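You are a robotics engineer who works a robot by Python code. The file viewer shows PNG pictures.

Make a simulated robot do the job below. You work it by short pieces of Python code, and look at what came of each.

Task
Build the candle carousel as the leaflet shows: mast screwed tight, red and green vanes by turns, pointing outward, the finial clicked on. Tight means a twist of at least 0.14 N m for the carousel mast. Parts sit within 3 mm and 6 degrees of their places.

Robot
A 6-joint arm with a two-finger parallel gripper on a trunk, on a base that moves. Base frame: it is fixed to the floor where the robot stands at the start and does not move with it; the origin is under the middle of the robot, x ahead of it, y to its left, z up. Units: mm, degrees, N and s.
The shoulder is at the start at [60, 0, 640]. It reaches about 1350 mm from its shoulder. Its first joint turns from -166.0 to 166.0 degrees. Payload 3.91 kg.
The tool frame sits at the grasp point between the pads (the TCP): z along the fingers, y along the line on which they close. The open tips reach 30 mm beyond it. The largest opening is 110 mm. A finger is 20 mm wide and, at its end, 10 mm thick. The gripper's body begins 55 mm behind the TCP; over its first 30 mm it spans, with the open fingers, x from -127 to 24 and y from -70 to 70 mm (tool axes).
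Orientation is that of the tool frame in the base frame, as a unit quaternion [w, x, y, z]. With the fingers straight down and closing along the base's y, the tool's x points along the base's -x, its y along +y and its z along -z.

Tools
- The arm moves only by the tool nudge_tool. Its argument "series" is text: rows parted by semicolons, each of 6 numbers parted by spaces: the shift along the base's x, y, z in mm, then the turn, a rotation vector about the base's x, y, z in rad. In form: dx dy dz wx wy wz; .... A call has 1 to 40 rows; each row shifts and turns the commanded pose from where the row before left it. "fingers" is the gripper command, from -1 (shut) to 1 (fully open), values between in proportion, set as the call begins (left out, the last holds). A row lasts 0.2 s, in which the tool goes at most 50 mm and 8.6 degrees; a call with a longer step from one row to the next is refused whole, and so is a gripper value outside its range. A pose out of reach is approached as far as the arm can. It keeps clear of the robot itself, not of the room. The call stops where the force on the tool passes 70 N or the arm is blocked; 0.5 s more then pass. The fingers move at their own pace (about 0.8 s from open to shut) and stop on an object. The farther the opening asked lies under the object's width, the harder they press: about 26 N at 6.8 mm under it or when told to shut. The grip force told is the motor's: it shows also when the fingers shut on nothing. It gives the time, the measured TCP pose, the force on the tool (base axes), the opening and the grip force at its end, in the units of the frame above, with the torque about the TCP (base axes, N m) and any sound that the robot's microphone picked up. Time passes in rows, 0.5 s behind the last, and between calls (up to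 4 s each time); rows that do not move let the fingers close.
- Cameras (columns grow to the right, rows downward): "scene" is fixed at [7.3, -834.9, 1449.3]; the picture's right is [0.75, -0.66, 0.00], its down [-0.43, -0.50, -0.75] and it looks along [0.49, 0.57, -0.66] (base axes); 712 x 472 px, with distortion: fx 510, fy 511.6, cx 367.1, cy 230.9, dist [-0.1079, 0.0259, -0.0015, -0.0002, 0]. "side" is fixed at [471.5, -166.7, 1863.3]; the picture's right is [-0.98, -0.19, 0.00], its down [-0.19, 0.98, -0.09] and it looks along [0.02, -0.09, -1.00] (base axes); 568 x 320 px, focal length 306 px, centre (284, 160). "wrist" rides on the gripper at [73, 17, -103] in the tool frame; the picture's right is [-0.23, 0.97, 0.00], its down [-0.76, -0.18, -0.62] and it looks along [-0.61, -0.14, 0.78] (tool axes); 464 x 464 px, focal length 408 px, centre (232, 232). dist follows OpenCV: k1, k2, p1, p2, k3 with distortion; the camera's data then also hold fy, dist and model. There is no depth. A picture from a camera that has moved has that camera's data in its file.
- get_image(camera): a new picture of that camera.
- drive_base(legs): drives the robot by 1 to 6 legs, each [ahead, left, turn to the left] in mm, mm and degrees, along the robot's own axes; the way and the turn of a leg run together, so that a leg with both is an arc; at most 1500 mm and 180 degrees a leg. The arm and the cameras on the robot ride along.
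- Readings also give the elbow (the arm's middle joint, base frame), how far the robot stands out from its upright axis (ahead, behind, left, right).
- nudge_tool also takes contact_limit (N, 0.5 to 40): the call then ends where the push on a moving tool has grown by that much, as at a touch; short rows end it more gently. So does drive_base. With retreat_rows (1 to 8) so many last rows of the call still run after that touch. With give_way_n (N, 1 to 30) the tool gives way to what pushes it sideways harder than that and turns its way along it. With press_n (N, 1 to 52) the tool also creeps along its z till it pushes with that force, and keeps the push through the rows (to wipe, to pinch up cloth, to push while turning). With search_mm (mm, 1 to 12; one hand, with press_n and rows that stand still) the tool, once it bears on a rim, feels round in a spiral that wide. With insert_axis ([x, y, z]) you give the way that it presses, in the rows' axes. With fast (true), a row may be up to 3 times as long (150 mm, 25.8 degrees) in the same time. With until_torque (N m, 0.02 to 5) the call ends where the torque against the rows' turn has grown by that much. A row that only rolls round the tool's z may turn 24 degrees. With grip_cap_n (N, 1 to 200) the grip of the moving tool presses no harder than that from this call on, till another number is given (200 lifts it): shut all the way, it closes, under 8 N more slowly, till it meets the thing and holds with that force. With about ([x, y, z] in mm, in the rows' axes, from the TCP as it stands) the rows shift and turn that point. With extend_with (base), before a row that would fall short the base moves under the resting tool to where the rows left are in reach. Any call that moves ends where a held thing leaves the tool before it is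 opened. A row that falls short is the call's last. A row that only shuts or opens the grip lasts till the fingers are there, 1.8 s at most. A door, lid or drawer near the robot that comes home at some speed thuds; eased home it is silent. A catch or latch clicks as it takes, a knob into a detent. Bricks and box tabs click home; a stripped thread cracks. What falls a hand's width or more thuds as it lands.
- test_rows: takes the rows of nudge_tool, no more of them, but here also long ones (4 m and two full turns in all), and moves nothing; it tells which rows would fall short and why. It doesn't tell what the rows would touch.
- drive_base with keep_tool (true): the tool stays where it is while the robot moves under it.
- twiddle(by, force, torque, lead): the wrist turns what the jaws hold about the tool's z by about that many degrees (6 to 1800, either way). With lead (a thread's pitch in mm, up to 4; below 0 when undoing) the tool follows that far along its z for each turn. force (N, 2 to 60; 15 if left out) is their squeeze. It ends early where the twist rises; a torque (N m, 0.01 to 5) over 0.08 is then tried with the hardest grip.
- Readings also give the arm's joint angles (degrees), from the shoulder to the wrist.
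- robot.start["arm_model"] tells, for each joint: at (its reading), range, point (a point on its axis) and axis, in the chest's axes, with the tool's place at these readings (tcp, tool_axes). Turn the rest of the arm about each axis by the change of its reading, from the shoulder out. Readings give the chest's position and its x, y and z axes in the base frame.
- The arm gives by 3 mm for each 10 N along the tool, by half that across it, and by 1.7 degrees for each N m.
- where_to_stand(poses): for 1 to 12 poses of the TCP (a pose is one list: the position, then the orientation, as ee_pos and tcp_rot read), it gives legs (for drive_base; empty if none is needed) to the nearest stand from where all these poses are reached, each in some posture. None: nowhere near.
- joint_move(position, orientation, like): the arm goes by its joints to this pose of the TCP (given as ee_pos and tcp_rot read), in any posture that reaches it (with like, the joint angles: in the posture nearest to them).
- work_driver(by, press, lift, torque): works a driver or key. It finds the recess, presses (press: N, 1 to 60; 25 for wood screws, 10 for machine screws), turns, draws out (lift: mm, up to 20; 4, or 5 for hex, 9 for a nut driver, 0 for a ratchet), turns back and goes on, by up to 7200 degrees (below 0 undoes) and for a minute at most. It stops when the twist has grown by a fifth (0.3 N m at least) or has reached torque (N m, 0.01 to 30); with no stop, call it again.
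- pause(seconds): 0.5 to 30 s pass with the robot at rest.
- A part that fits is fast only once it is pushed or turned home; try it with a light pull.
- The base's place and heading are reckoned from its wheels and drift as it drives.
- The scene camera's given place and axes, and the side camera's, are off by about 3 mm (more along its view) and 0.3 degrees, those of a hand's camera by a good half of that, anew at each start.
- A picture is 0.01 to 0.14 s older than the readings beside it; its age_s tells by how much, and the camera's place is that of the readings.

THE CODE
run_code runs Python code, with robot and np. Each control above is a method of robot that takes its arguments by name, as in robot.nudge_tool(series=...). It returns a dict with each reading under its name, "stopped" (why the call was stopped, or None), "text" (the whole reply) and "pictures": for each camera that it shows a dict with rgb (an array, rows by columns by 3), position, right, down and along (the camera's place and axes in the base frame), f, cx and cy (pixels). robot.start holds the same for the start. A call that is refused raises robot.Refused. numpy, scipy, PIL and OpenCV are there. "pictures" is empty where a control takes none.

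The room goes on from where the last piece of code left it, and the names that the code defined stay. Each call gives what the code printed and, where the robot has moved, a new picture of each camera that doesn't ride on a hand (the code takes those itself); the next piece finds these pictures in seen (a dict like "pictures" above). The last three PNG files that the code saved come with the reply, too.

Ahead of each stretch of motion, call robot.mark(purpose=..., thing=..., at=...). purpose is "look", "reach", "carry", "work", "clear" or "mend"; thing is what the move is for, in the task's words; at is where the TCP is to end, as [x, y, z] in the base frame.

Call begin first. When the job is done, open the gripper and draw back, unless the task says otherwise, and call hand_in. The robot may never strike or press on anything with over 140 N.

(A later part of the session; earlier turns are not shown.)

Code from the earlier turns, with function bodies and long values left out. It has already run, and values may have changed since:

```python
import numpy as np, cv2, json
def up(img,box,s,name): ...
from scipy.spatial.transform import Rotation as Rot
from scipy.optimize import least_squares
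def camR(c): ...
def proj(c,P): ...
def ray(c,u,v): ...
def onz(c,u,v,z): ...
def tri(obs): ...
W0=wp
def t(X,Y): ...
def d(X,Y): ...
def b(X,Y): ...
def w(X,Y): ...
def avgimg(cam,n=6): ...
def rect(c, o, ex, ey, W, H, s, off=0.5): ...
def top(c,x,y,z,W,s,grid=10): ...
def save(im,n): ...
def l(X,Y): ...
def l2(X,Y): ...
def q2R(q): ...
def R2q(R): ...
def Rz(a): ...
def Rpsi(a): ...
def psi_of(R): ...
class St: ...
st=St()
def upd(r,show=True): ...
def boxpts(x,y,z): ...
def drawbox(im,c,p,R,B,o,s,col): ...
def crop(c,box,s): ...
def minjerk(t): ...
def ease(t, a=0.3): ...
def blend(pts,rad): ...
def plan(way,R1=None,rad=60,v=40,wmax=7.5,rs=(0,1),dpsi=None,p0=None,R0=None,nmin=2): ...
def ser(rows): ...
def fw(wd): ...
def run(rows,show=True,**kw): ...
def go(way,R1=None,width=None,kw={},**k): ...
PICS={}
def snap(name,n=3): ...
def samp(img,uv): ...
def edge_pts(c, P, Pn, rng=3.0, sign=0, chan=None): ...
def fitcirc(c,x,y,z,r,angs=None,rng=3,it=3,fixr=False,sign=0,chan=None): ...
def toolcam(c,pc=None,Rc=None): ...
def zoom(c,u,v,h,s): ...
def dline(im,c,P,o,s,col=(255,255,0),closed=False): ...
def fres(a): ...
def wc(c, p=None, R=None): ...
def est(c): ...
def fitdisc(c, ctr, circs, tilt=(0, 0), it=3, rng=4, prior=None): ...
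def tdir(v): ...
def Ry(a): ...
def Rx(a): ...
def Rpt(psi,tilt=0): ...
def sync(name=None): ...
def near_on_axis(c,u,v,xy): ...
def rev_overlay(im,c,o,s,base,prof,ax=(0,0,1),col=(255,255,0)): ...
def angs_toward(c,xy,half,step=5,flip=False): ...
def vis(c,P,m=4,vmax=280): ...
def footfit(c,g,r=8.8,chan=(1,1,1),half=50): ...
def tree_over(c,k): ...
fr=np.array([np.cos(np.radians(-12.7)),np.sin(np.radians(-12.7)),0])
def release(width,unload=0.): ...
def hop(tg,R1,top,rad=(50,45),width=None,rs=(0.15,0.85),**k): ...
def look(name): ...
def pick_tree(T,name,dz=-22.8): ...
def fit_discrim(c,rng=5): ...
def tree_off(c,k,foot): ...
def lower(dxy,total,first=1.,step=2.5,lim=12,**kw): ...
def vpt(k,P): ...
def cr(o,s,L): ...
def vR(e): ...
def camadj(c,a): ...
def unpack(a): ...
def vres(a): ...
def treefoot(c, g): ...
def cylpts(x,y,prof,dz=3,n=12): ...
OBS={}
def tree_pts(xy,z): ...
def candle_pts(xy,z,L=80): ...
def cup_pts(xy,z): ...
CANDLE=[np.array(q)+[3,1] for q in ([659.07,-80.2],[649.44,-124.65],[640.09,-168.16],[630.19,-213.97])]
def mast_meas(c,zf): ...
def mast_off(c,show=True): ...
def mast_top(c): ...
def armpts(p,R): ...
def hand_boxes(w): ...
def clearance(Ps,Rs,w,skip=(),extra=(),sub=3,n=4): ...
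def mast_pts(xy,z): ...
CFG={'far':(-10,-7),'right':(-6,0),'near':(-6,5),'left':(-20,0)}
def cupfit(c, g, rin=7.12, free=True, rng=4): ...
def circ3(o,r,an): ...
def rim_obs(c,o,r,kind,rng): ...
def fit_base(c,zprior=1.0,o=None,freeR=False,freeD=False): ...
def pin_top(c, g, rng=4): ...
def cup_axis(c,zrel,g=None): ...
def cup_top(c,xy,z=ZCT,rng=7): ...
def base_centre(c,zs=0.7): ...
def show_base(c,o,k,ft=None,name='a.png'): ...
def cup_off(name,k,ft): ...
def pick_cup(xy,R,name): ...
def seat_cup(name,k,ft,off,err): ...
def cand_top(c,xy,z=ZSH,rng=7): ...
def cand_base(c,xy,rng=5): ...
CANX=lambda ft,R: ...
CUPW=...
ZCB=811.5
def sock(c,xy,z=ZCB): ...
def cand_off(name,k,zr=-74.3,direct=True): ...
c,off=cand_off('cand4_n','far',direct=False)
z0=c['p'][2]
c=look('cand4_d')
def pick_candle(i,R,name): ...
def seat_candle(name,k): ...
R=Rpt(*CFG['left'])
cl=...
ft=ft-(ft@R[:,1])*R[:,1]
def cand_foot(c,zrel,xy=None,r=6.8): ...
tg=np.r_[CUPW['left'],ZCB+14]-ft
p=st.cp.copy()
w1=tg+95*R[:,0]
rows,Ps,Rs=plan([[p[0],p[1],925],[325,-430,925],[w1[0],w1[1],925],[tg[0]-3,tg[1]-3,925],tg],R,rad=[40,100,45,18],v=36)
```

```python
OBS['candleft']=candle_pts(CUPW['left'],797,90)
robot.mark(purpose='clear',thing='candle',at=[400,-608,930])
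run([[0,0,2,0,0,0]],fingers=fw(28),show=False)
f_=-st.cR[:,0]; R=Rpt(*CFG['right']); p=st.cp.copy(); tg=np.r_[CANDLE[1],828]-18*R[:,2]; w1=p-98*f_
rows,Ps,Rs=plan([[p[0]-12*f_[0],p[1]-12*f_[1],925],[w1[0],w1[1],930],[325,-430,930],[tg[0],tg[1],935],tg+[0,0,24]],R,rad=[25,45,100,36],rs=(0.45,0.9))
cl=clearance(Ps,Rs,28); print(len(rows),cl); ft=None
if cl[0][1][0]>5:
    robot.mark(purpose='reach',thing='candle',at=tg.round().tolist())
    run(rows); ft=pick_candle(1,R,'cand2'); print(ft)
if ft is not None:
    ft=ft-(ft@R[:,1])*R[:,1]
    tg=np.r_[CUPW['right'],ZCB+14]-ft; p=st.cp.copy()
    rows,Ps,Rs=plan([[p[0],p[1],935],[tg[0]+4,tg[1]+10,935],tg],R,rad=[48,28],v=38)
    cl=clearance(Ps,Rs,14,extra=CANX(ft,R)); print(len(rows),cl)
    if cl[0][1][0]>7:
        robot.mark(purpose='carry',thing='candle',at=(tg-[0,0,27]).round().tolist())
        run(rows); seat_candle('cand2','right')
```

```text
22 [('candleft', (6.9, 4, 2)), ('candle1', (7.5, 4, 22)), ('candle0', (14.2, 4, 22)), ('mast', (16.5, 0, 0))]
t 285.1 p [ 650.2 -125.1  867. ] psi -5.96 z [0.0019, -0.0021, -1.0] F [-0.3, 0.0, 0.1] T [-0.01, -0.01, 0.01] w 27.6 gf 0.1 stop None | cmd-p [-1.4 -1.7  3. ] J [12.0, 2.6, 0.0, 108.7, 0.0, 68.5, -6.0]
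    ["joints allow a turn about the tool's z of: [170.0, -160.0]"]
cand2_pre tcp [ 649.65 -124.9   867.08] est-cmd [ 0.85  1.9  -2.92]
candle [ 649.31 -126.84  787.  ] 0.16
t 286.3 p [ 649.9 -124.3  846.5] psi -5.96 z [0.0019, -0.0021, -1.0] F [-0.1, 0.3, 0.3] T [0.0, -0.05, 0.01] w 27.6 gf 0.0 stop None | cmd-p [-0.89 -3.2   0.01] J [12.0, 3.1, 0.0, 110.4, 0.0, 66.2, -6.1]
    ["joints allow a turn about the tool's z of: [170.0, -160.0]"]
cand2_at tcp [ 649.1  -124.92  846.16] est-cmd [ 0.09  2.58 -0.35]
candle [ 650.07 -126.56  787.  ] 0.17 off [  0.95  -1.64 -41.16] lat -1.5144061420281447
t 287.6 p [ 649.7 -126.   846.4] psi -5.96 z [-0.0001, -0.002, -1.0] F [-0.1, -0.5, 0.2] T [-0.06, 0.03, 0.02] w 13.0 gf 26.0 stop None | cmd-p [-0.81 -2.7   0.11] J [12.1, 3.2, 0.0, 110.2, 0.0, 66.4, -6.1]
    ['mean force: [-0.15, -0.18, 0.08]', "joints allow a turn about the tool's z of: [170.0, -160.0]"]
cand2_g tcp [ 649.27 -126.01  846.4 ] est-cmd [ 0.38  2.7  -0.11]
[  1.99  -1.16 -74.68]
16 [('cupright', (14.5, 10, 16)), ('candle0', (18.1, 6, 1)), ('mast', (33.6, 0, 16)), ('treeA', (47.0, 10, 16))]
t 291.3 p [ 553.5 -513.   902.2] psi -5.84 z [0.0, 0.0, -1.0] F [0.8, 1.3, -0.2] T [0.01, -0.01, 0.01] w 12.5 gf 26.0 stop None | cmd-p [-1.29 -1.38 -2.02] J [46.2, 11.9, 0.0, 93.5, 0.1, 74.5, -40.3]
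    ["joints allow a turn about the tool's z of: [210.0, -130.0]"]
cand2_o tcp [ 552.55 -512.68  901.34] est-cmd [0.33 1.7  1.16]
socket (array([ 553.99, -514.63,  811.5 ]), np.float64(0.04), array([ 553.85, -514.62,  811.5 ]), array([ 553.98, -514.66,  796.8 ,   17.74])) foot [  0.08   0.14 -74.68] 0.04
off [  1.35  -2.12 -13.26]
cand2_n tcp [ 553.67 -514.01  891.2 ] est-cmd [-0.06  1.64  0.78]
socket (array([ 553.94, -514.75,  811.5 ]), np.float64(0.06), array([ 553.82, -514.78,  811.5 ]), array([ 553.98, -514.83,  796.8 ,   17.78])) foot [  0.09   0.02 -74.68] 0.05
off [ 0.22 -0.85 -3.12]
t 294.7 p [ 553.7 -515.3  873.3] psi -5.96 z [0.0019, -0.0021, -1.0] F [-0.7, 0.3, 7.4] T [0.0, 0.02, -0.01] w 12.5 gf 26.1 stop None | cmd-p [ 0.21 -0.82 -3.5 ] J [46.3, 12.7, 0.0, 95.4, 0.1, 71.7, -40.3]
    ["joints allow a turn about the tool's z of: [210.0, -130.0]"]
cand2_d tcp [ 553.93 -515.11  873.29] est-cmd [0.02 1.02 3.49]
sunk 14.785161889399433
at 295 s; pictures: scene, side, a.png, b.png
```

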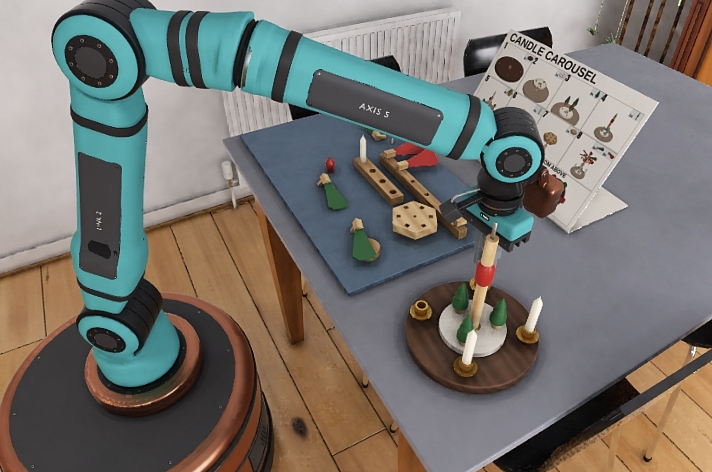

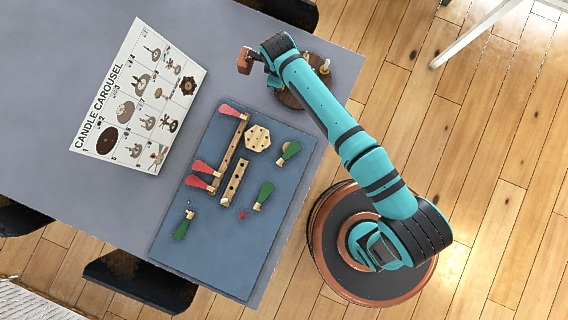

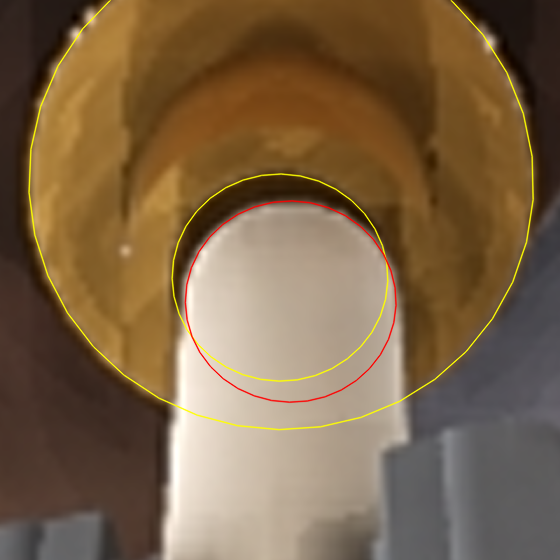

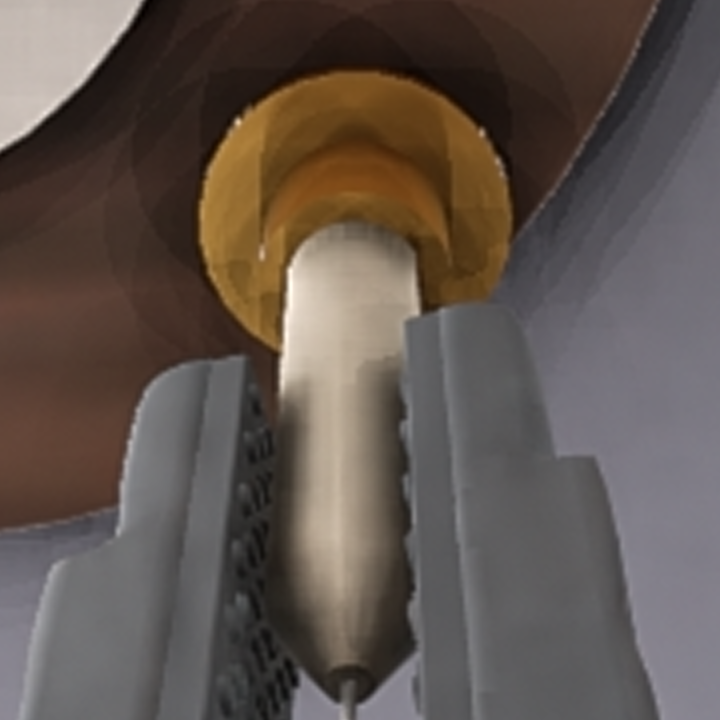

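```python
st.cp=st.cp+[0.4,1.5,0.3]
OBS['candright']=candle_pts(CUPW['right'],797,90)
robot.mark(purpose='clear',thing='candle',at=[556,-512,930])
run([[0,0,3,0,0,0]],fingers=fw(28),show=False)
CANDLE[0]=CANDLE[0]+[0.8,0]
R=Rpt(*CFG['near']); p=st.cp.copy(); tg=np.r_[CANDLE[0],828]-18*R[:,2]
rows,Ps,Rs=plan([[p[0]+1,p[1],950],[tg[0],tg[1],935],tg+[0,0,24]],R,rad=[32,36],rs=(0.3,0.9))
cl=clearance(Ps,Rs,28); print(len(rows),cl); ft=None
if cl[0][1][0]>5:
    robot.mark(purpose='reach',thing='candle',at=tg.round().tolist())
    run(rows); ft=pick_candle(0,R,'cand1'); print(ft)
if ft is not None:
    ft=(18*R[:,2])*[1,1,0]+[0,0,ft[2]]
    tg=np.r_[CUPW['near'],ZCB+14]-ft; p=st.cp.copy()
    rows,Ps,Rs=plan([[p[0],p[1],935],[tg[0]-6,tg[1]+45,935],tg+[0,4,15],tg],R,rad=[48,45,10],v=38)
    cl=clearance(Ps,Rs,14,extra=CANX(ft,R)); print(len(rows),cl)
    if cl[0][1][0]>7:
        robot.mark(purpose='carry',thing='candle',at=(tg-[0,0,27]).round().tolist())
        run(rows); seat_candle('cand1','near')
```

```text
17 [('candright', (7.5, 4, 0)), ('candle0', (7.5, 5, 17)), ('mast', (30.0, 3, 0)), ('cupright', (32.3, 5, 0))]
t 300.0 p [657.1 -83.4 868.6] psi -5.85 z [0.0876, -0.0085, -0.9961] F [-0.7, -0.7, 0.0] T [0.02, -0.01, 0.0] w 27.7 gf 0.1 stop None | cmd-p [0.54 0.66 1.33] J [8.1, 0.8, 0.0, 110.7, 0.3, 63.2, -2.4]
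    ["joints allow a turn about the tool's z of: [170.0, -170.0]"]
cand1_pre tcp [656.79 -83.44 867.54] est-cmd [-0.85 -0.71 -2.39]
candle [660.63 -82.9  787.  ] 0.14
t 301.2 p [660.  -82.8 845.5] psi -5.85 z [0.0876, -0.0085, -0.9961] F [0.4, 0.0, 0.2] T [-0.02, -0.02, 0.02] w 27.7 gf 0.0 stop None | cmd-p [-0.63  0.31  0.85] J [7.9, 1.8, 0.0, 112.1, 0.3, 60.9, -2.2]
    ["joints allow a turn about the tool's z of: [170.0, -170.0]"]
cand1_at tcp [659.62 -82.79 845.94] est-cmd [ 0.25 -0.3  -0.41]
candle [660.29 -83.58 787.  ] 0.2 off [ -0.91  -0.63 -41.01] lat -0.730369104038022
t 301.7 p [659.5 -83.1 845.3] psi -5.85 z [0.0876, -0.0085, -0.9961] F [0.1, 0.2, 0.3] T [-0.03, 0.0, -0.01] w 13.0 gf 26.3 stop None | cmd-p [-0.13  0.61  1.05] J [7.9, 1.7, 0.0, 112.1, 0.3, 60.9, -2.2]
    ['mean force: [0.0, -0.2, -0.07]', "joints allow a turn about the tool's z of: [170.0, -170.0]"]
cand1_g tcp [659.14 -83.09 845.72] est-cmd [-0.22 -0.6  -0.63]
[  2.59  -1.48 -74.23]
17 [('cupnear', (13.8, 10, 17)), ('mast', (29.4, 0, 17)), ('treeA', (44.8, 10, 17)), ('treeB', (66.0, 10, 17))]
t 306.3 p [ 431.1 -485.8  899.9] psi -5.85 z [0.0856, -0.0084, -0.9963] F [0.1, -0.4, 0.0] T [-0.01, 0.0, 0.03] w 13.0 gf 26.1 stop None | cmd-p [-0.06 -2.24 -0.17] J [54.0, 1.5, 0.0, 106.5, 4.2, 68.6, -49.6]
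    ["joints allow a turn about the tool's z of: [220.0, -120.0]"]
cand1_o tcp [ 430.83 -485.9   899.33] est-cmd [-0.21  2.13 -0.41]
socket (array([ 433.98, -487.38,  811.5 ]), np.float64(0.03), array([ 433.78, -487.33,  811.5 ]), array([ 433.96, -487.39,  796.8 ,   17.82])) foot [  0.26   0.   -74.23] 0.03
off [  2.86  -1.49 -11.69]
cand1_n tcp [ 433.65 -487.74  892.29] est-cmd [-0.15  0.72  0.74]
socket (array([ 434.13, -488.58,  811.5 ]), np.float64(0.04), array([ 433.94, -488.51,  811.5 ]), array([ 434.07, -488.55,  796.8 ,   17.79])) foot [  0.23   0.16 -74.23] 0.03
off [ 0.2  -0.96 -4.65]
t 309.7 p [ 433.6 -489.8  873.7] psi -5.85 z [0.0876, -0.0085, -0.9961] F [0.8, 0.3, 6.3] T [0.07, 0.02, -0.02] w 12.7 gf 26.4 stop None | cmd-p [ 0.34  0.63 -4.31] J [54.0, 2.6, 0.0, 108.3, 4.3, 65.8, -49.8]
    ["joints allow a turn about the tool's z of: [220.0, -120.0]"]
cand1_d tcp [ 433.27 -489.5   873.26] est-cmd [-0.68 -0.33  3.88]
sunk 14.369313420813455
at 310 s; pictures: scene, side, a.png, b.png
```

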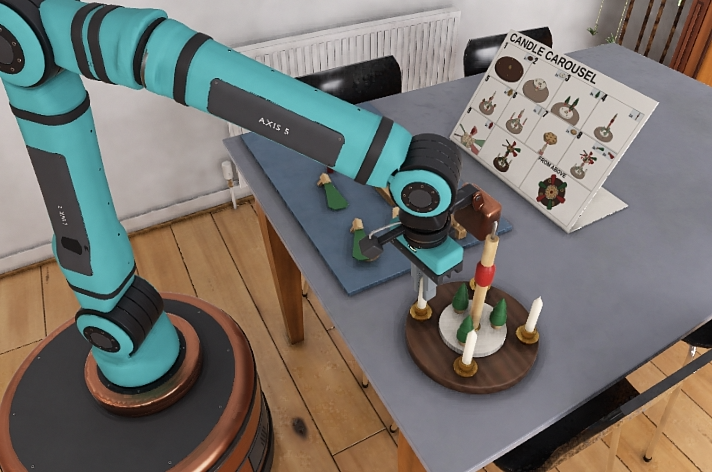

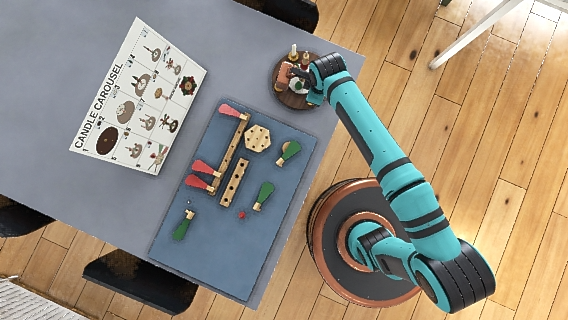

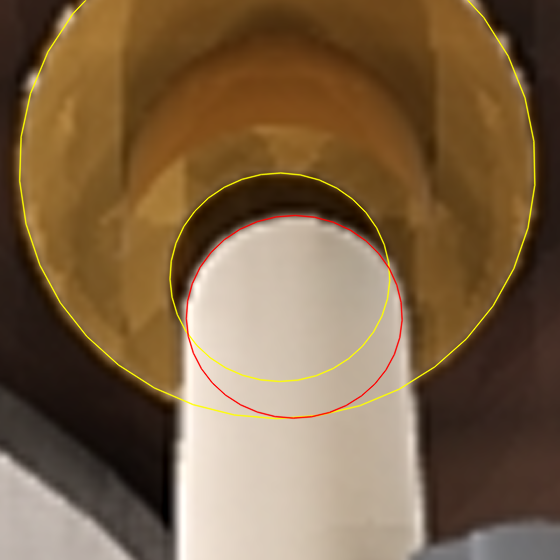

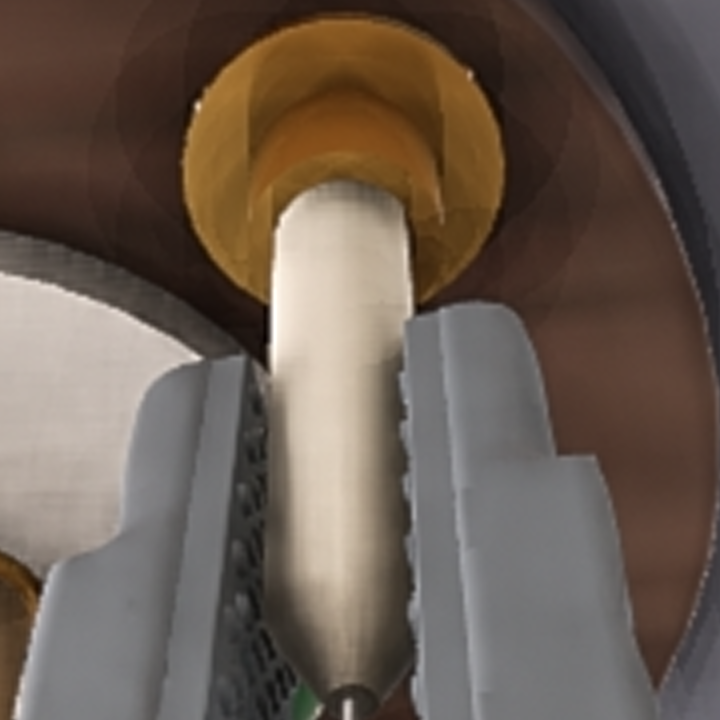

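```python
OBS['candnear']=candle_pts(CUPW['near'],797,90)
c4=wc(PICS['cand4_pre']); w0=wc(W0)
print('hub c',tri([(c4,47/3,395/3),(w0,441/2,208.5/2)]),tri([(c4,224/3,361/3),(w0,505/2,208/2)]),tri([(c4,63/3,206/3),(w0,473/2,151/2),(wc(PICS['tree3_pre']),179/3,684/3)][:2]))
robot.mark(purpose='clear',thing='candle',at=[432,-488,930])
run([[0,0,3,0,0,0]],fingers=fw(30),show=False)
HUB=np.r_[onz(c4,47/3,395/3,805)]; print(HUB)
R=Rpt(-12.7,12); p=st.cp.copy(); G=HUB-8*fr+[0,0,-8]; tg=G-22*R[:,2]
rows,Ps,Rs=plan([[p[0]-2,p[1]+3,950],[tg[0]-25,tg[1]-10,925],tg+[0,0,45]],R,rad=[32,45],rs=(0.3,0.95))
print(len(rows),clearance(Ps[:4],Rs[:4],30),clearance(Ps[3:],Rs[3:],104), Ps[3:6])
```

```text
hub c (array([ 594.31, -314.16,  802.85]), [[0.0, 0.9], [0.1, -0.5]]) (array([ 601.23, -282.93,  802.85]), [[-0.1, 1.3], [0.2, -0.6]]) (array([ 570.79, -292.39,  802.37]), [[-0.1, 1.0], [0.2, -0.5]])
[ 593.75 -312.42  805.  ]
11 [('candnear', (7.7, 4, 0)), ('mast', (22.1, 0, 0)), ('cupnear', (31.2, 4, 0)), ('treeA', (38.0, 5, 0))] [('mast', (26.9, 7, 1)), ('candnear', (32.1, 5, 1)), ('treeA', (64.5, 5, 2)), ('treeB', (65.1, 5, 0))] [[ 437.42 -479.37  941.77]
 [ 459.04 -449.95  944.56]
 [ 481.41 -420.03  940.07]]
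at 311 s; pictures: scene, side
```

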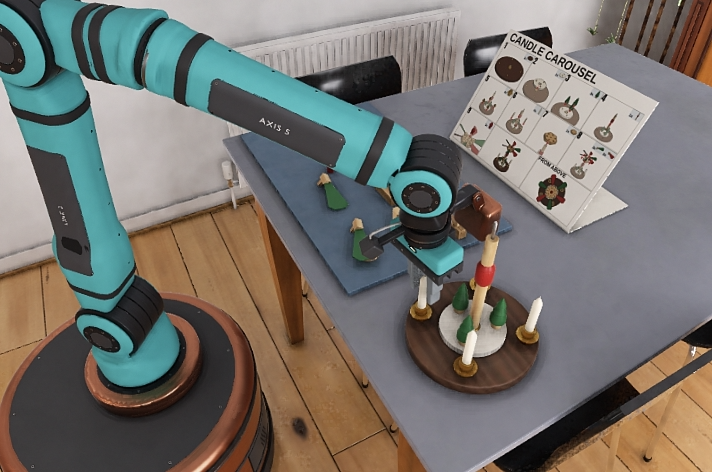

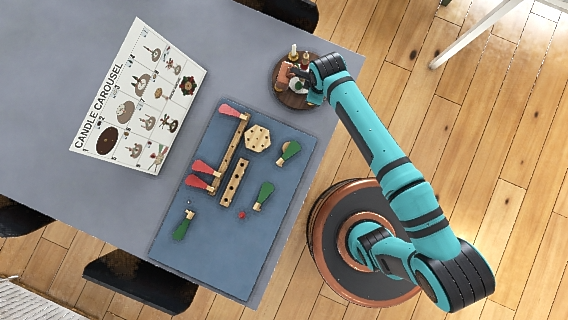

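```python
HUB=np.array([594.3,-314.0,803.]); G=HUB-8*fr+[0,0,-8]; tg=G-22*R[:,2]
rows,Ps,Rs=plan([[p[0]-2,p[1]+3,950],[tg[0]-25,tg[1]-10,925],tg+[0,0,35]],R,rad=[32,45],rs=(0.3,0.95))
cl=[clearance(Ps,Rs,w_,n=2) for w_ in (50,75,104)]; print(cl)
if min(x[0][1][0] for x in cl)>8:
    robot.mark(purpose='reach',thing='hub',at=tg.round().tolist())
    run(rows,fingers=fw(104))
    c=look('hub_pre'); save(crop(c,(0,0,464,330),3),'a.png')
```

```text
[[('candnear', (17.7, 4, 0)), ('mast', (22.1, 0, 0))], [('mast', (22.1, 0, 0)), ('candnear', (28.0, 5, 4))], [('treeB', (15.6, 5, 0)), ('mast', (22.1, 0, 0))]]
t 313.3 p [ 581.1 -310.1  849.4] psi -12.70 z [0.2052, -0.0449, -0.9777] F [0.8, 0.0, 0.1] T [0.02, 0.0, 0.0] w 104.2 gf 0.1 stop None | cmd-p [ 0.93 -1.14  2.12] J [32.2, -0.2, 0.0, 114.1, 4.9, 54.6, -22.0]
    ["joints allow a turn about the tool's z of: [190.0, -150.0]"]
hub_pre tcp [ 581.83 -309.92  849.96] est-cmd [-0.21  1.32 -1.56]
at 313 s; pictures: scene, side, a.png
```

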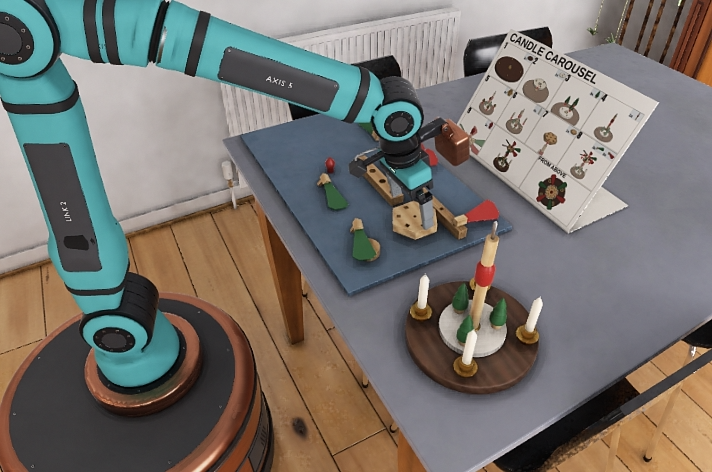

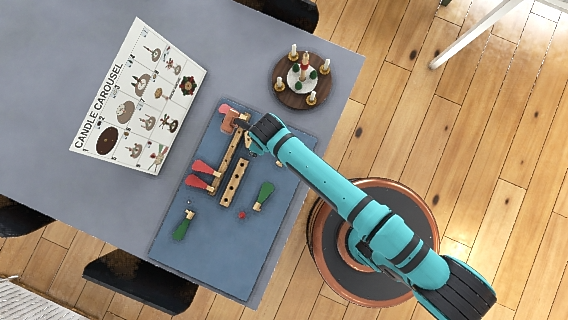

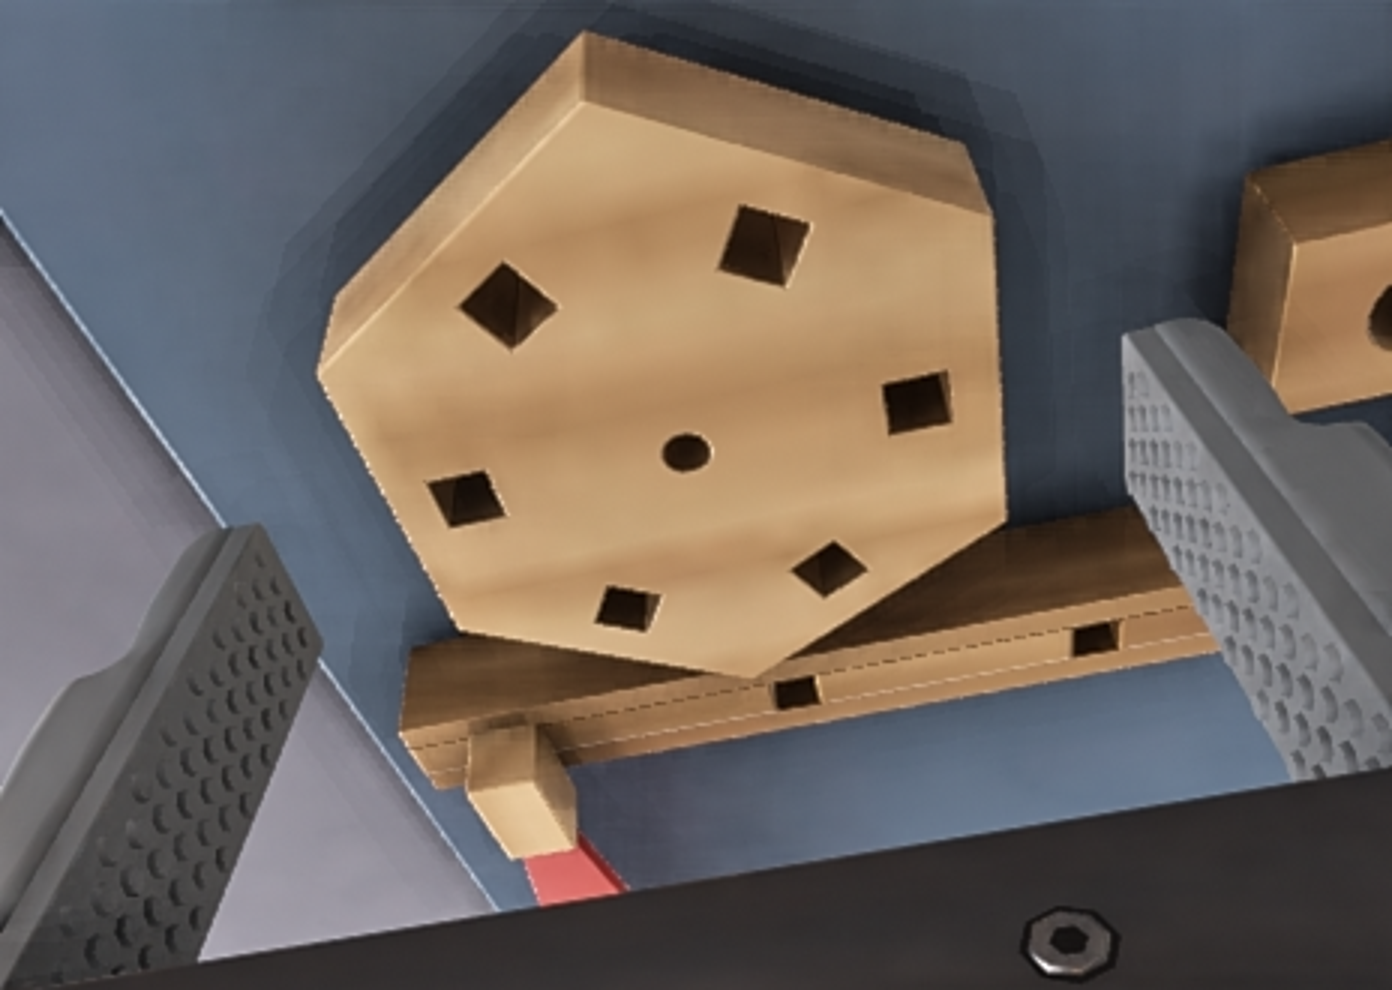

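```python
def seg_samples(segs,step=1.5,trim=0.9):
    P=[];T=[]
    for a,b_ in segs:
        a=np.array(a,float);b_=np.array(b_,float); L=np.linalg.norm(b_-a); n=max(2,int((L-2*trim)/step)+1)
        for s_ in np.linspace(trim,L-trim,n): P.append(a+(b_-a)*s_/L); T.append((b_-a)/L)
    return np.array(P),np.array(T)
def find_edges(c,X,T,rng):
    a=proj(c,X); tg_=proj(c,X+0.2*T)-a; tg_/=np.linalg.norm(tg_,axis=1,keepdims=True); n=np.stack([tg_[:,1],-tg_[:,0]],1)
    tt=np.arange(-rng-.5,rng+.51,.25); uv=a[:,None]+tt[None,:,None]*n[:,None]
    v=(samp(c['rgb'],uv)+samp(c['rgb'],uv+0.6*tg_[:,None])+samp(c['rgb'],uv-0.6*tg_[:,None]))/3
    g=np.linalg.norm(v[:,4:]-v[:,:-4],axis=2); t2=tt[2:-2]; k=g.argmax(1); gm=g.max(1)
    w_=np.clip(g-0.4*gm[:,None],0,None)*(abs(t2[None]-t2[k][:,None])<=1.25)
    e=a+n*((w_@t2)/np.maximum(w_.sum(1),1e-6))[:,None]
    return e,n,gm
def hand_mask(c,w):
    # pixels covered by the fingers and the gripper's body
    m=np.zeros((464,464),np.uint8); tc=toolcam(c); h=w/2
    for B in (boxpts((-10.5,10.5),(h-.6,h+10.5),(0,30.3)),boxpts((-10.5,10.5),(-h+.6,-h-10.5),(0,30.3)),boxpts((-11.8,11.8),(h-.6,h+15.5),(-55,6)),boxpts((-11.8,11.8),(-h+.6,-h-15.5),(-55,6))):
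        cv2.fillConvexPoly(m,cv2.convexHull(proj(tc,B).round().astype(np.int32)),1)
    cv2.fillConvexPoly(m,np.array([[0,326],[464,251],[464,464],[0,464]],np.int32),1)
    return cv2.dilate(m,np.ones((5,5),np.uint8))
def fit_model(c,fn,a0,prior=None,rngs=(6,3,2),gmin=12,mask=None,step=1.5):
    a=np.array(a0,float)
    for rng in rngs:
        segs=fn(a); ns=[max(2,int((np.linalg.norm(np.array(b_)-a_)-1.8)/step)+1) for a_,b_ in segs]
        idx=np.concatenate([[i]*n for i,n in enumerate(ns)]); fr_=np.concatenate([np.linspace(0.9,np.linalg.norm(np.array(s_[1])-s_[0])-0.9,n)/np.linalg.norm(np.array(s_[1])-s_[0]) for s_,n in zip(segs,ns)])
        def pts(a):
            S_=np.array(fn(a),float); D_=S_[idx,1]-S_[idx,0]; return S_[idx,0]+D_*fr_[:,None],D_/np.linalg.norm(D_,axis=1,keepdims=True)
        X,T=pts(a); uv=proj(c,X); ok=(uv>3).all(1)&(uv<460).all(1)
        if mask is not None: ok&=mask[np.clip(uv[:,1].astype(int),0,463),np.clip(uv[:,0].astype(int),0,463)]==0
        e,n,g=find_edges(c,X,T,rng); ok&=g>gmin
        def f(a):
            r_=((proj(c,pts(a)[0][ok])-e[ok])*n[ok]).sum(1)*0.5
            return r_ if prior is None else np.r_[r_,prior(a)]
        s=least_squares(f,a,loss='soft_l1' if rng>2 else 'cauchy',f_scale=0.3); a=s.x
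    st.fitpts=e[ok]
    try: sd=np.sqrt(np.diag(np.linalg.inv(s.jac.T@s.jac)))*0.3
    except Exception: sd=None
    return a,dict(res=round(float(np.median(abs(s.fun[:ok.sum()]))*2),2),n=int(ok.sum()),sd=sd)
HP=dict(af=44.,rh=32.,hs=4.,th=18.)
def hub_local(P,holes=range(6),outline=True):
    segs=[]
    for k in range(6):
        Rk=Rz(60*k); h=P['af']*np.tan(np.radians(30))
        if outline: segs.append((Rk@[P['af'],-h,0],Rk@[P['af'],h,0]))
        if k in holes:
            q=[Rk@[P['rh']+sx*P['hs'],sy*P['hs'],0] for sx,sy in ((1,1),(-1,1),(-1,-1),(1,-1))]
            segs+=[(q[i],q[(i+1)%4]) for i in range(4)]
    return np.array(segs)
def hubR(a): return Rot.from_rotvec(np.radians([a[4],a[5],0])).as_matrix()@Rz(a[3])
def draw_segs(im,c,segs,o,s,col=(255,255,0)):
    for sg in segs: dline(im,c,np.array(sg),np.array(o),s,col)
V=np.array([onz(c,X/3,Y/3,803) for X,Y in ((583,101),(993,214),(1006,521),(755,679),(458,630),(318,374))]); print(V.mean(0),np.linalg.norm(V-V.mean(0),axis=1)*np.cos(np.radians(30)))
fn=lambda a:hub_local(dict(af=a[6],rh=a[7],hs=a[8]))@hubR(a).T+a[:3]
a,info=fit_model(c,fn,np.r_[V.mean(0),17.3,0,0,np.linalg.norm(V-V.mean(0),axis=1).mean()*.866,32,4],prior=lambda a:[(a[2]-803)*10],mask=hand_mask(c,104)); print(a,info)
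print([near_on_axis(c,X/3,Y/3,v[:2]) for (X,Y),v in (((585,32),V[0]),((964,143),V[1]),((336,296),V[5]))])
print(fitcirc(c,*a[:3],3.2,rng=2,sign=1)[:2])
a4,i4=fit_model(c4,fn,a,prior=lambda a:[(a[2]-803)*10],mask=hand_mask(c4,30)); print(a4,i4)
```

```text
[ 593.88 -313.44  803.  ] [41.98 42.15 41.92 42.29 42.27 41.82]
[ 593.85 -313.56  803.     17.45   -0.07   -0.18   42.06   31.31    4.24] {'res': 0.11, 'n': 312, 'sd': array([0.03, 0.03, 0.03, 0.06, 0.08, 0.08, 0.03, 0.04, 0.03])}
[array([ 546.62, -302.76,  785.84]), array([ 578.93, -267.25,  785.89]), array([ 560.98, -348.99,  785.7 ])]
(array([ 593.81, -313.56,  803.  ,    3.21]), np.float64(0.03))
[ 594.1  -313.67  803.     17.52    0.18   -0.34   42.75   31.81    4.27] {'res': 0.1, 'n': 185, 'sd': array([0.05, 0.07, 0.03, 0.11, 0.21, 0.26, 0.07, 0.08, 0.04])}
at 313 s; pictures: none, as the robot has not moved
```

```python
HUB=np.array([593.9,-313.6,803.]); G=HUB-8*fr+[0,0,-6]; tg=G-22*R[:,2]
go([tg-0.4*c['err']],Rpt(-12.55,12),v=15)
c=look('hub_at')
a,info=fit_model(c,fn,np.r_[HUB,17.45,0,0,42.3,31.5,4.26],prior=lambda a:[(a[2]-803)*10],mask=hand_mask(c,104)); print(a,info)
G=c['p']+22*c['R'][:,2]; lat=(a[:3]-G)@c['R'][:,1]; print('lat',lat,'front',(a[:3]-G)@fr,'z',(a[:3]-G)[2])
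if abs(lat)<2.5:
    if abs(lat)>0.8: run([np.r_[0.8*lat*c['R'][:,1],0,0,0]],show=False)
    run([[0]*6],fingers=-1)
    c=look('hub_g')
    a,info=fit_model(c,fn,a,prior=lambda a:[(a[2]-803)*10],mask=hand_mask(c,84)); print(a,info)
save(crop(c,(0,0,464,330),2),'a.png')
```

```text
t 314.8 p [ 581.5 -311.3  816.4] psi -12.70 z [0.2052, -0.0449, -0.9777] F [0.0, 0.5, -0.3] T [0.02, 0.02, -0.02] w 104.2 gf 0.0 stop None | cmd-p [ 0.22 -0.06  2.74] J [32.2, 1.0, 0.0, 116.5, 5.2, 51.0, -22.5]
    ["joints allow a turn about the tool's z of: [190.0, -150.0]"]
hub_at tcp [ 581.34 -310.87  817.17] est-cmd [-0.38  0.49 -1.98]
[ 593.29 -314.19  803.     17.48   -0.11   -0.15   41.93   31.26    4.25] {'res': 0.14, 'n': 299, 'sd': array([0.04, 0.03, 0.03, 0.06, 0.07, 0.07, 0.03, 0.04, 0.03])}
lat -0.6465852107762163 front 7.776192789654777 z 7.34400400268396
t 315.8 p [ 580.8 -311.   818.1] psi -12.46 z [0.2013, -0.044, -0.9786] F [0.1, 0.2, -0.1] T [-0.01, 0.0, 0.01] w 84.9 gf 26.0 stop None | cmd-p [ 0.92 -0.36  1.04] J [32.3, 1.1, 0.0, 116.3, 5.3, 51.3, -22.5]
    ['mean force: [0.16, 0.07, -0.1]', "joints allow a turn about the tool's z of: [190.0, -150.0]"]
hub_g tcp [ 580.98 -311.6   817.78] est-cmd [-0.74 -0.23 -1.37]
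[ 593.78 -314.51  803.     17.45    0.22   -0.01   42.38   31.58    4.3 ] {'res': 0.12, 'n': 259, 'sd': array([0.04, 0.03, 0.03, 0.06, 0.07, 0.08, 0.05, 0.04, 0.03])}
at 316 s; pictures: scene, side, a.png
```

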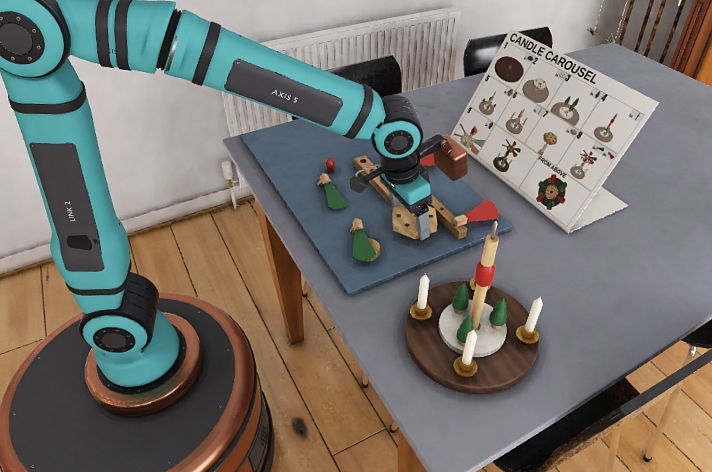

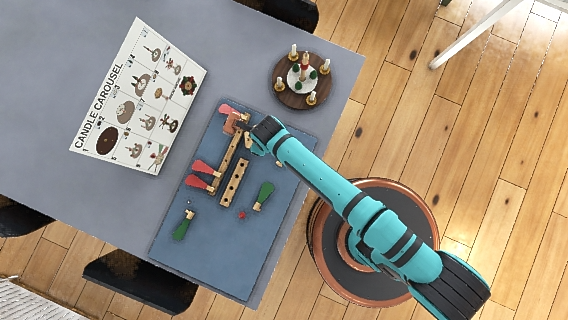

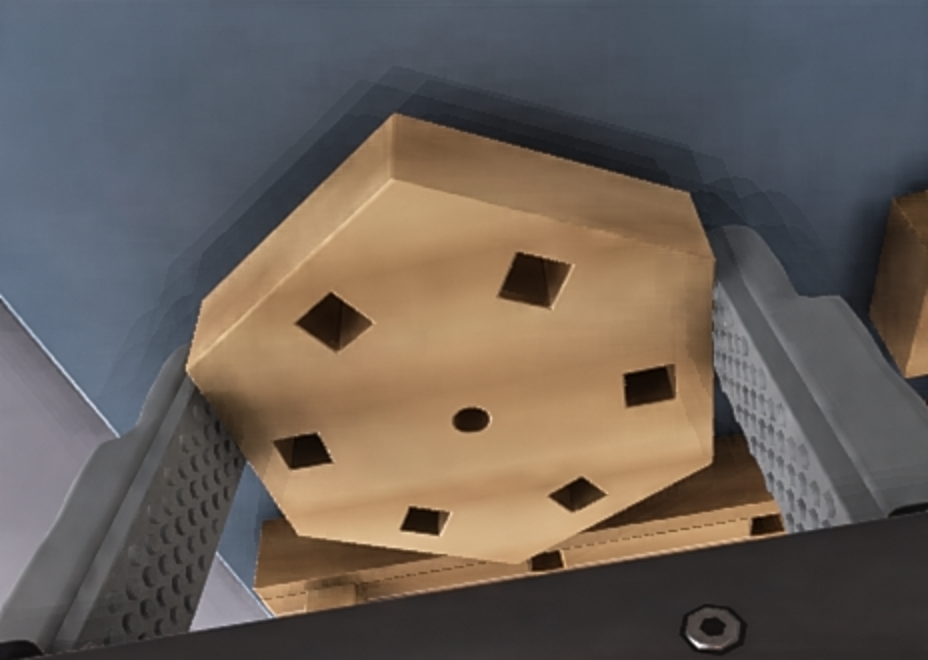

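```python
HP=dict(af=42.6,rh=31.75,hs=4.3,th=17.6)
HL=hub_local(HP)
fnh=lambda a:HL@hubR(a).T+a[:3]
a,info=fit_model(c,fnh,a[:6],mask=hand_mask(c,84)); print(a,info)
HT=(a[:3]-c['p'])@c['R']; HRT=c['R'].T@hubR(a); print('hub top centre in tool',HT)
R=Rpt(-42.7,12); f2=np.array([np.cos(np.radians(-42.7)),np.sin(np.radians(-42.7)),0]); l2=np.array([-f2[1],f2[0],0])
PINTIP=np.array([480.6,-561.4,1006.])
hubtop=PINTIP+[0,0,17.6+16]+30*f2+48*l2; tg=hubtop-R@HT; p=st.cp.copy(); print(tg)
rows,Ps,Rs=plan([[p[0],p[1],900],[tg[0]+25,tg[1]+70,tg[2]+12],tg],R,rad=[45,60],rs=(0.2,0.9))
HUBX=[((-60,45),(-43,43),(5,45))]
cl=clearance(Ps,Rs,85,extra=HUBX); print(len(rows),cl)
if cl[0][1][0]>5:
    robot.mark(purpose='carry',thing='hub',at=(np.r_[PINTIP[:2],995]-R@HT).round().tolist())
    run(rows); c=look('hub_s1'); save(crop(c,(0,0,464,330),3),'a.png')
```

```text
[ 594.28 -314.71  802.5    17.45    0.23   -0.  ] {'res': 0.13, 'n': 259, 'sd': array([0.09, 0.05, 0.1 , 0.06, 0.07, 0.08])}
hub top centre in tool [-10.23  -0.16  17.77]
[ 525.24 -537.06 1054.85]
12 [('mast', (2.5, 10, 12)), ('candright', (93.5, 10, 7)), ('candnear', (116.2, 10, 7)), ('cupright', (131.6, 7, 0))]
at 316 s; pictures: none, as the robot has not moved
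```

```python
print([ (np.round(np.hypot(*((P_+R_@HT)[:2]-PINTIP[:2]))),np.round((P_+R_@HT)[2]-17.6-1006)) for P_,R_ in zip(Ps,Rs)])
robot.mark(purpose='carry',thing='hub',at=(np.r_[PINTIP[:2],995]-R@HT).round().tolist())
run(rows); c=look('hub_s1'); save(crop(c,(0,0,464,330),3),'a.png')
```

```text
[(np.float64(272.0), np.float64(-220.0)), (np.float64(272.0), np.float64(-210.0)), (np.float64(272.0), np.float64(-183.0)), (np.float64(267.0), np.float64(-147.0)), (np.float64(248.0), np.float64(-114.0)), (np.float64(222.0), np.float64(-87.0)), (np.float64(196.0), np.float64(-59.0)), (np.float64(170.0), np.float64(-31.0)), (np.float64(144.0), np.float64(-5.0)), (np.float64(114.0), np.float64(15.0)), (np.float64(82.0), np.float64(21.0)), (np.float64(63.0), np.float64(18.0)), (np.float64(57.0), np.float64(16.0))]
t 318.7 p [ 526.2 -537.4 1054.4] psi -42.27 z [0.153, -0.1338, -0.9791] F [-0.1, 0.1, -1.1] T [-0.03, 0.02, 0.02] w 84.9 gf 26.8 stop None | cmd-p [-0.96  0.34  0.45] J [49.7, 6.8, 0.0, 84.4, 1.8, 76.9, -7.5]
    ["joints allow a turn about the tool's z of: [180.0, -160.0]"]
hub_s1 tcp [ 525.38 -537.44 1054.07] est-cmd [ 0.14 -0.37 -0.79]
at 319 s; pictures: scene, side, a.png
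```

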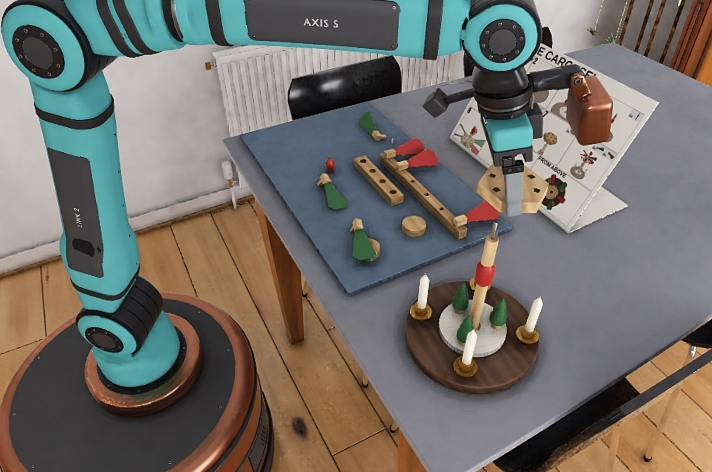

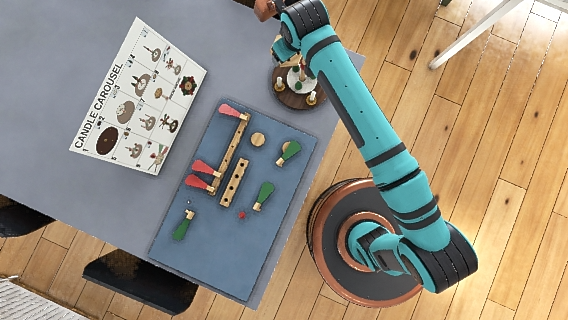

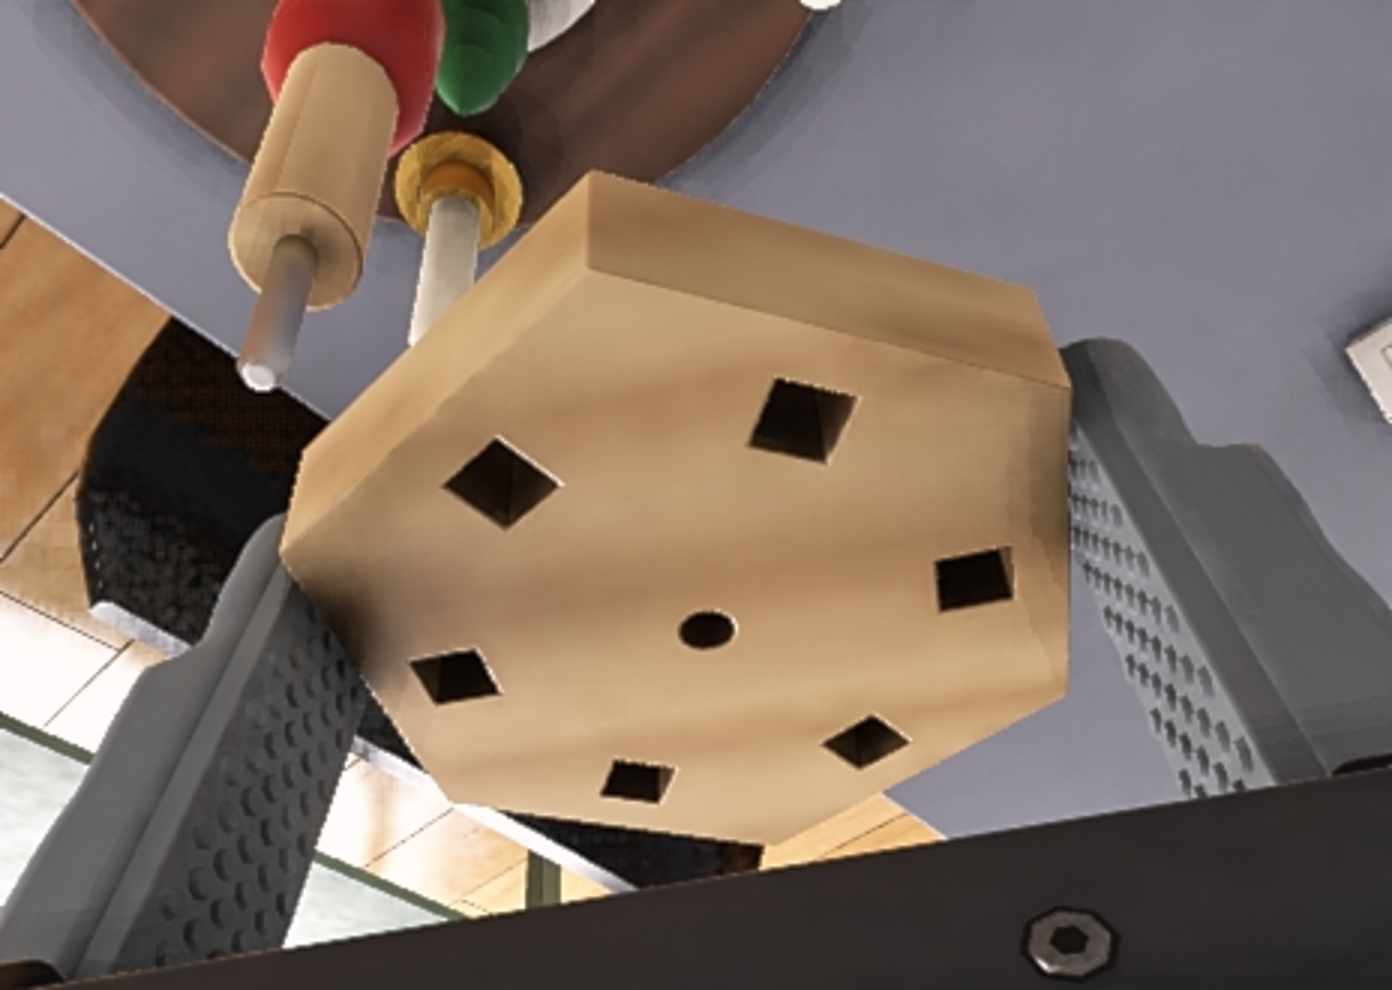

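```python
ah,info=fit_model(c,fnh,np.r_[c['p']+c['R']@HT,-12.5,0,0],mask=hand_mask(c,84)); print('hub',ah,info,(ah[:3]-c['p'])@c['R'])
for z in (975.5,977.3,979):
    g=onz(c,296/3,250/3,z); print('top',fitcirc(c,*g,8.8,angs=np.r_[angs_toward(c,g,70),angs_toward(c,g,110)[:8],angs_toward(c,g,110)[-8:]],rng=2.5)[:2])
g=onz(c,296/3,250/3,977.3); 
print('pinbase',fitcirc(c,*g,3,angs=angs_toward(c,g,70,10),rng=2,fixr=True)[:2])
print('junction',fitcirc(c,g[0],g[1],931.3,9,angs=angs_toward(c,g,70),rng=5,chan=(0,1,0),sign=-1,fixr=True)[:2])
print([onz(c,261/3,376/3,z) for z in (1003,1005,1007)])
print('far cup',sock(c,CUPW['far'])[2:], CUPW['far'])
```

```text
hub [ 535.55 -546.93 1038.57  -12.45    0.28   -0.03] {'res': 0.15, 'n': 252, 'sd': array([0.07, 0.08, 0.11, 0.07, 0.08, 0.08])} [-10.46  -0.22  18.01]
top (array([ 482.25, -566.88,  975.5 ,    9.19]), np.float64(0.1))
top (array([ 482.09, -565.7 ,  977.3 ,    9.08]), np.float64(0.09))
top (array([ 481.97, -564.63,  979.  ,    8.99]), np.float64(0.1))
pinbase (array([ 482.19, -565.53,  977.3 ,    3.  ]), np.float64(0.03))
junction (array([ 481.98, -564.75,  931.3 ,    9.  ]), np.float64(0.06))
[array([ 482.54, -567.92, 1003.  ]), array([ 482.34, -566.36, 1005.  ]), array([ 482.15, -564.81, 1007.  ])]
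far cup (array([ 528.29, -637.33,  811.5 ]), array([ 528.39, -637.8 ,  796.8 ,   18.03])) [ 527.5 -635.8]
at 319 s; pictures: none, as the robot has not moved
```

```python
cs1=c
d_=np.array([482.0,-564.1,1012.5+17.6])-ah[:3]
go([st.cp+d_*[1,1,0.3]+0.5*c['err']*[1,1,0],st.cp+d_+0.5*c['err']*[1,1,0]],v=18,rad=12)
c=look('hub_s2'); save(crop(c,(0,0,464,130),3),'a.png')
S3=avgimg('scene',6); save(crop(S3,(450,170,540,290),9),'b.png')
```

```text
t 320.4 p [ 470.3 -554.3 1046.2] psi -42.43 z [0.154, -0.1366, -0.9786] F [-0.2, -0.3, -0.4] T [0.02, 0.02, 0.01] w 84.9 gf 25.6 stop None | cmd-p [ 1.46 -0.12  0.19] J [54.4, 4.8, 0.0, 87.7, 2.7, 75.8, -12.4]
    ["joints allow a turn about the tool's z of: [180.0, -160.0]"]
hub_s2 tcp [ 470.52 -554.7  1045.07] est-cmd [-1.23 -0.29 -1.32]
at 320 s; pictures: scene, side, a.png, b.png
```

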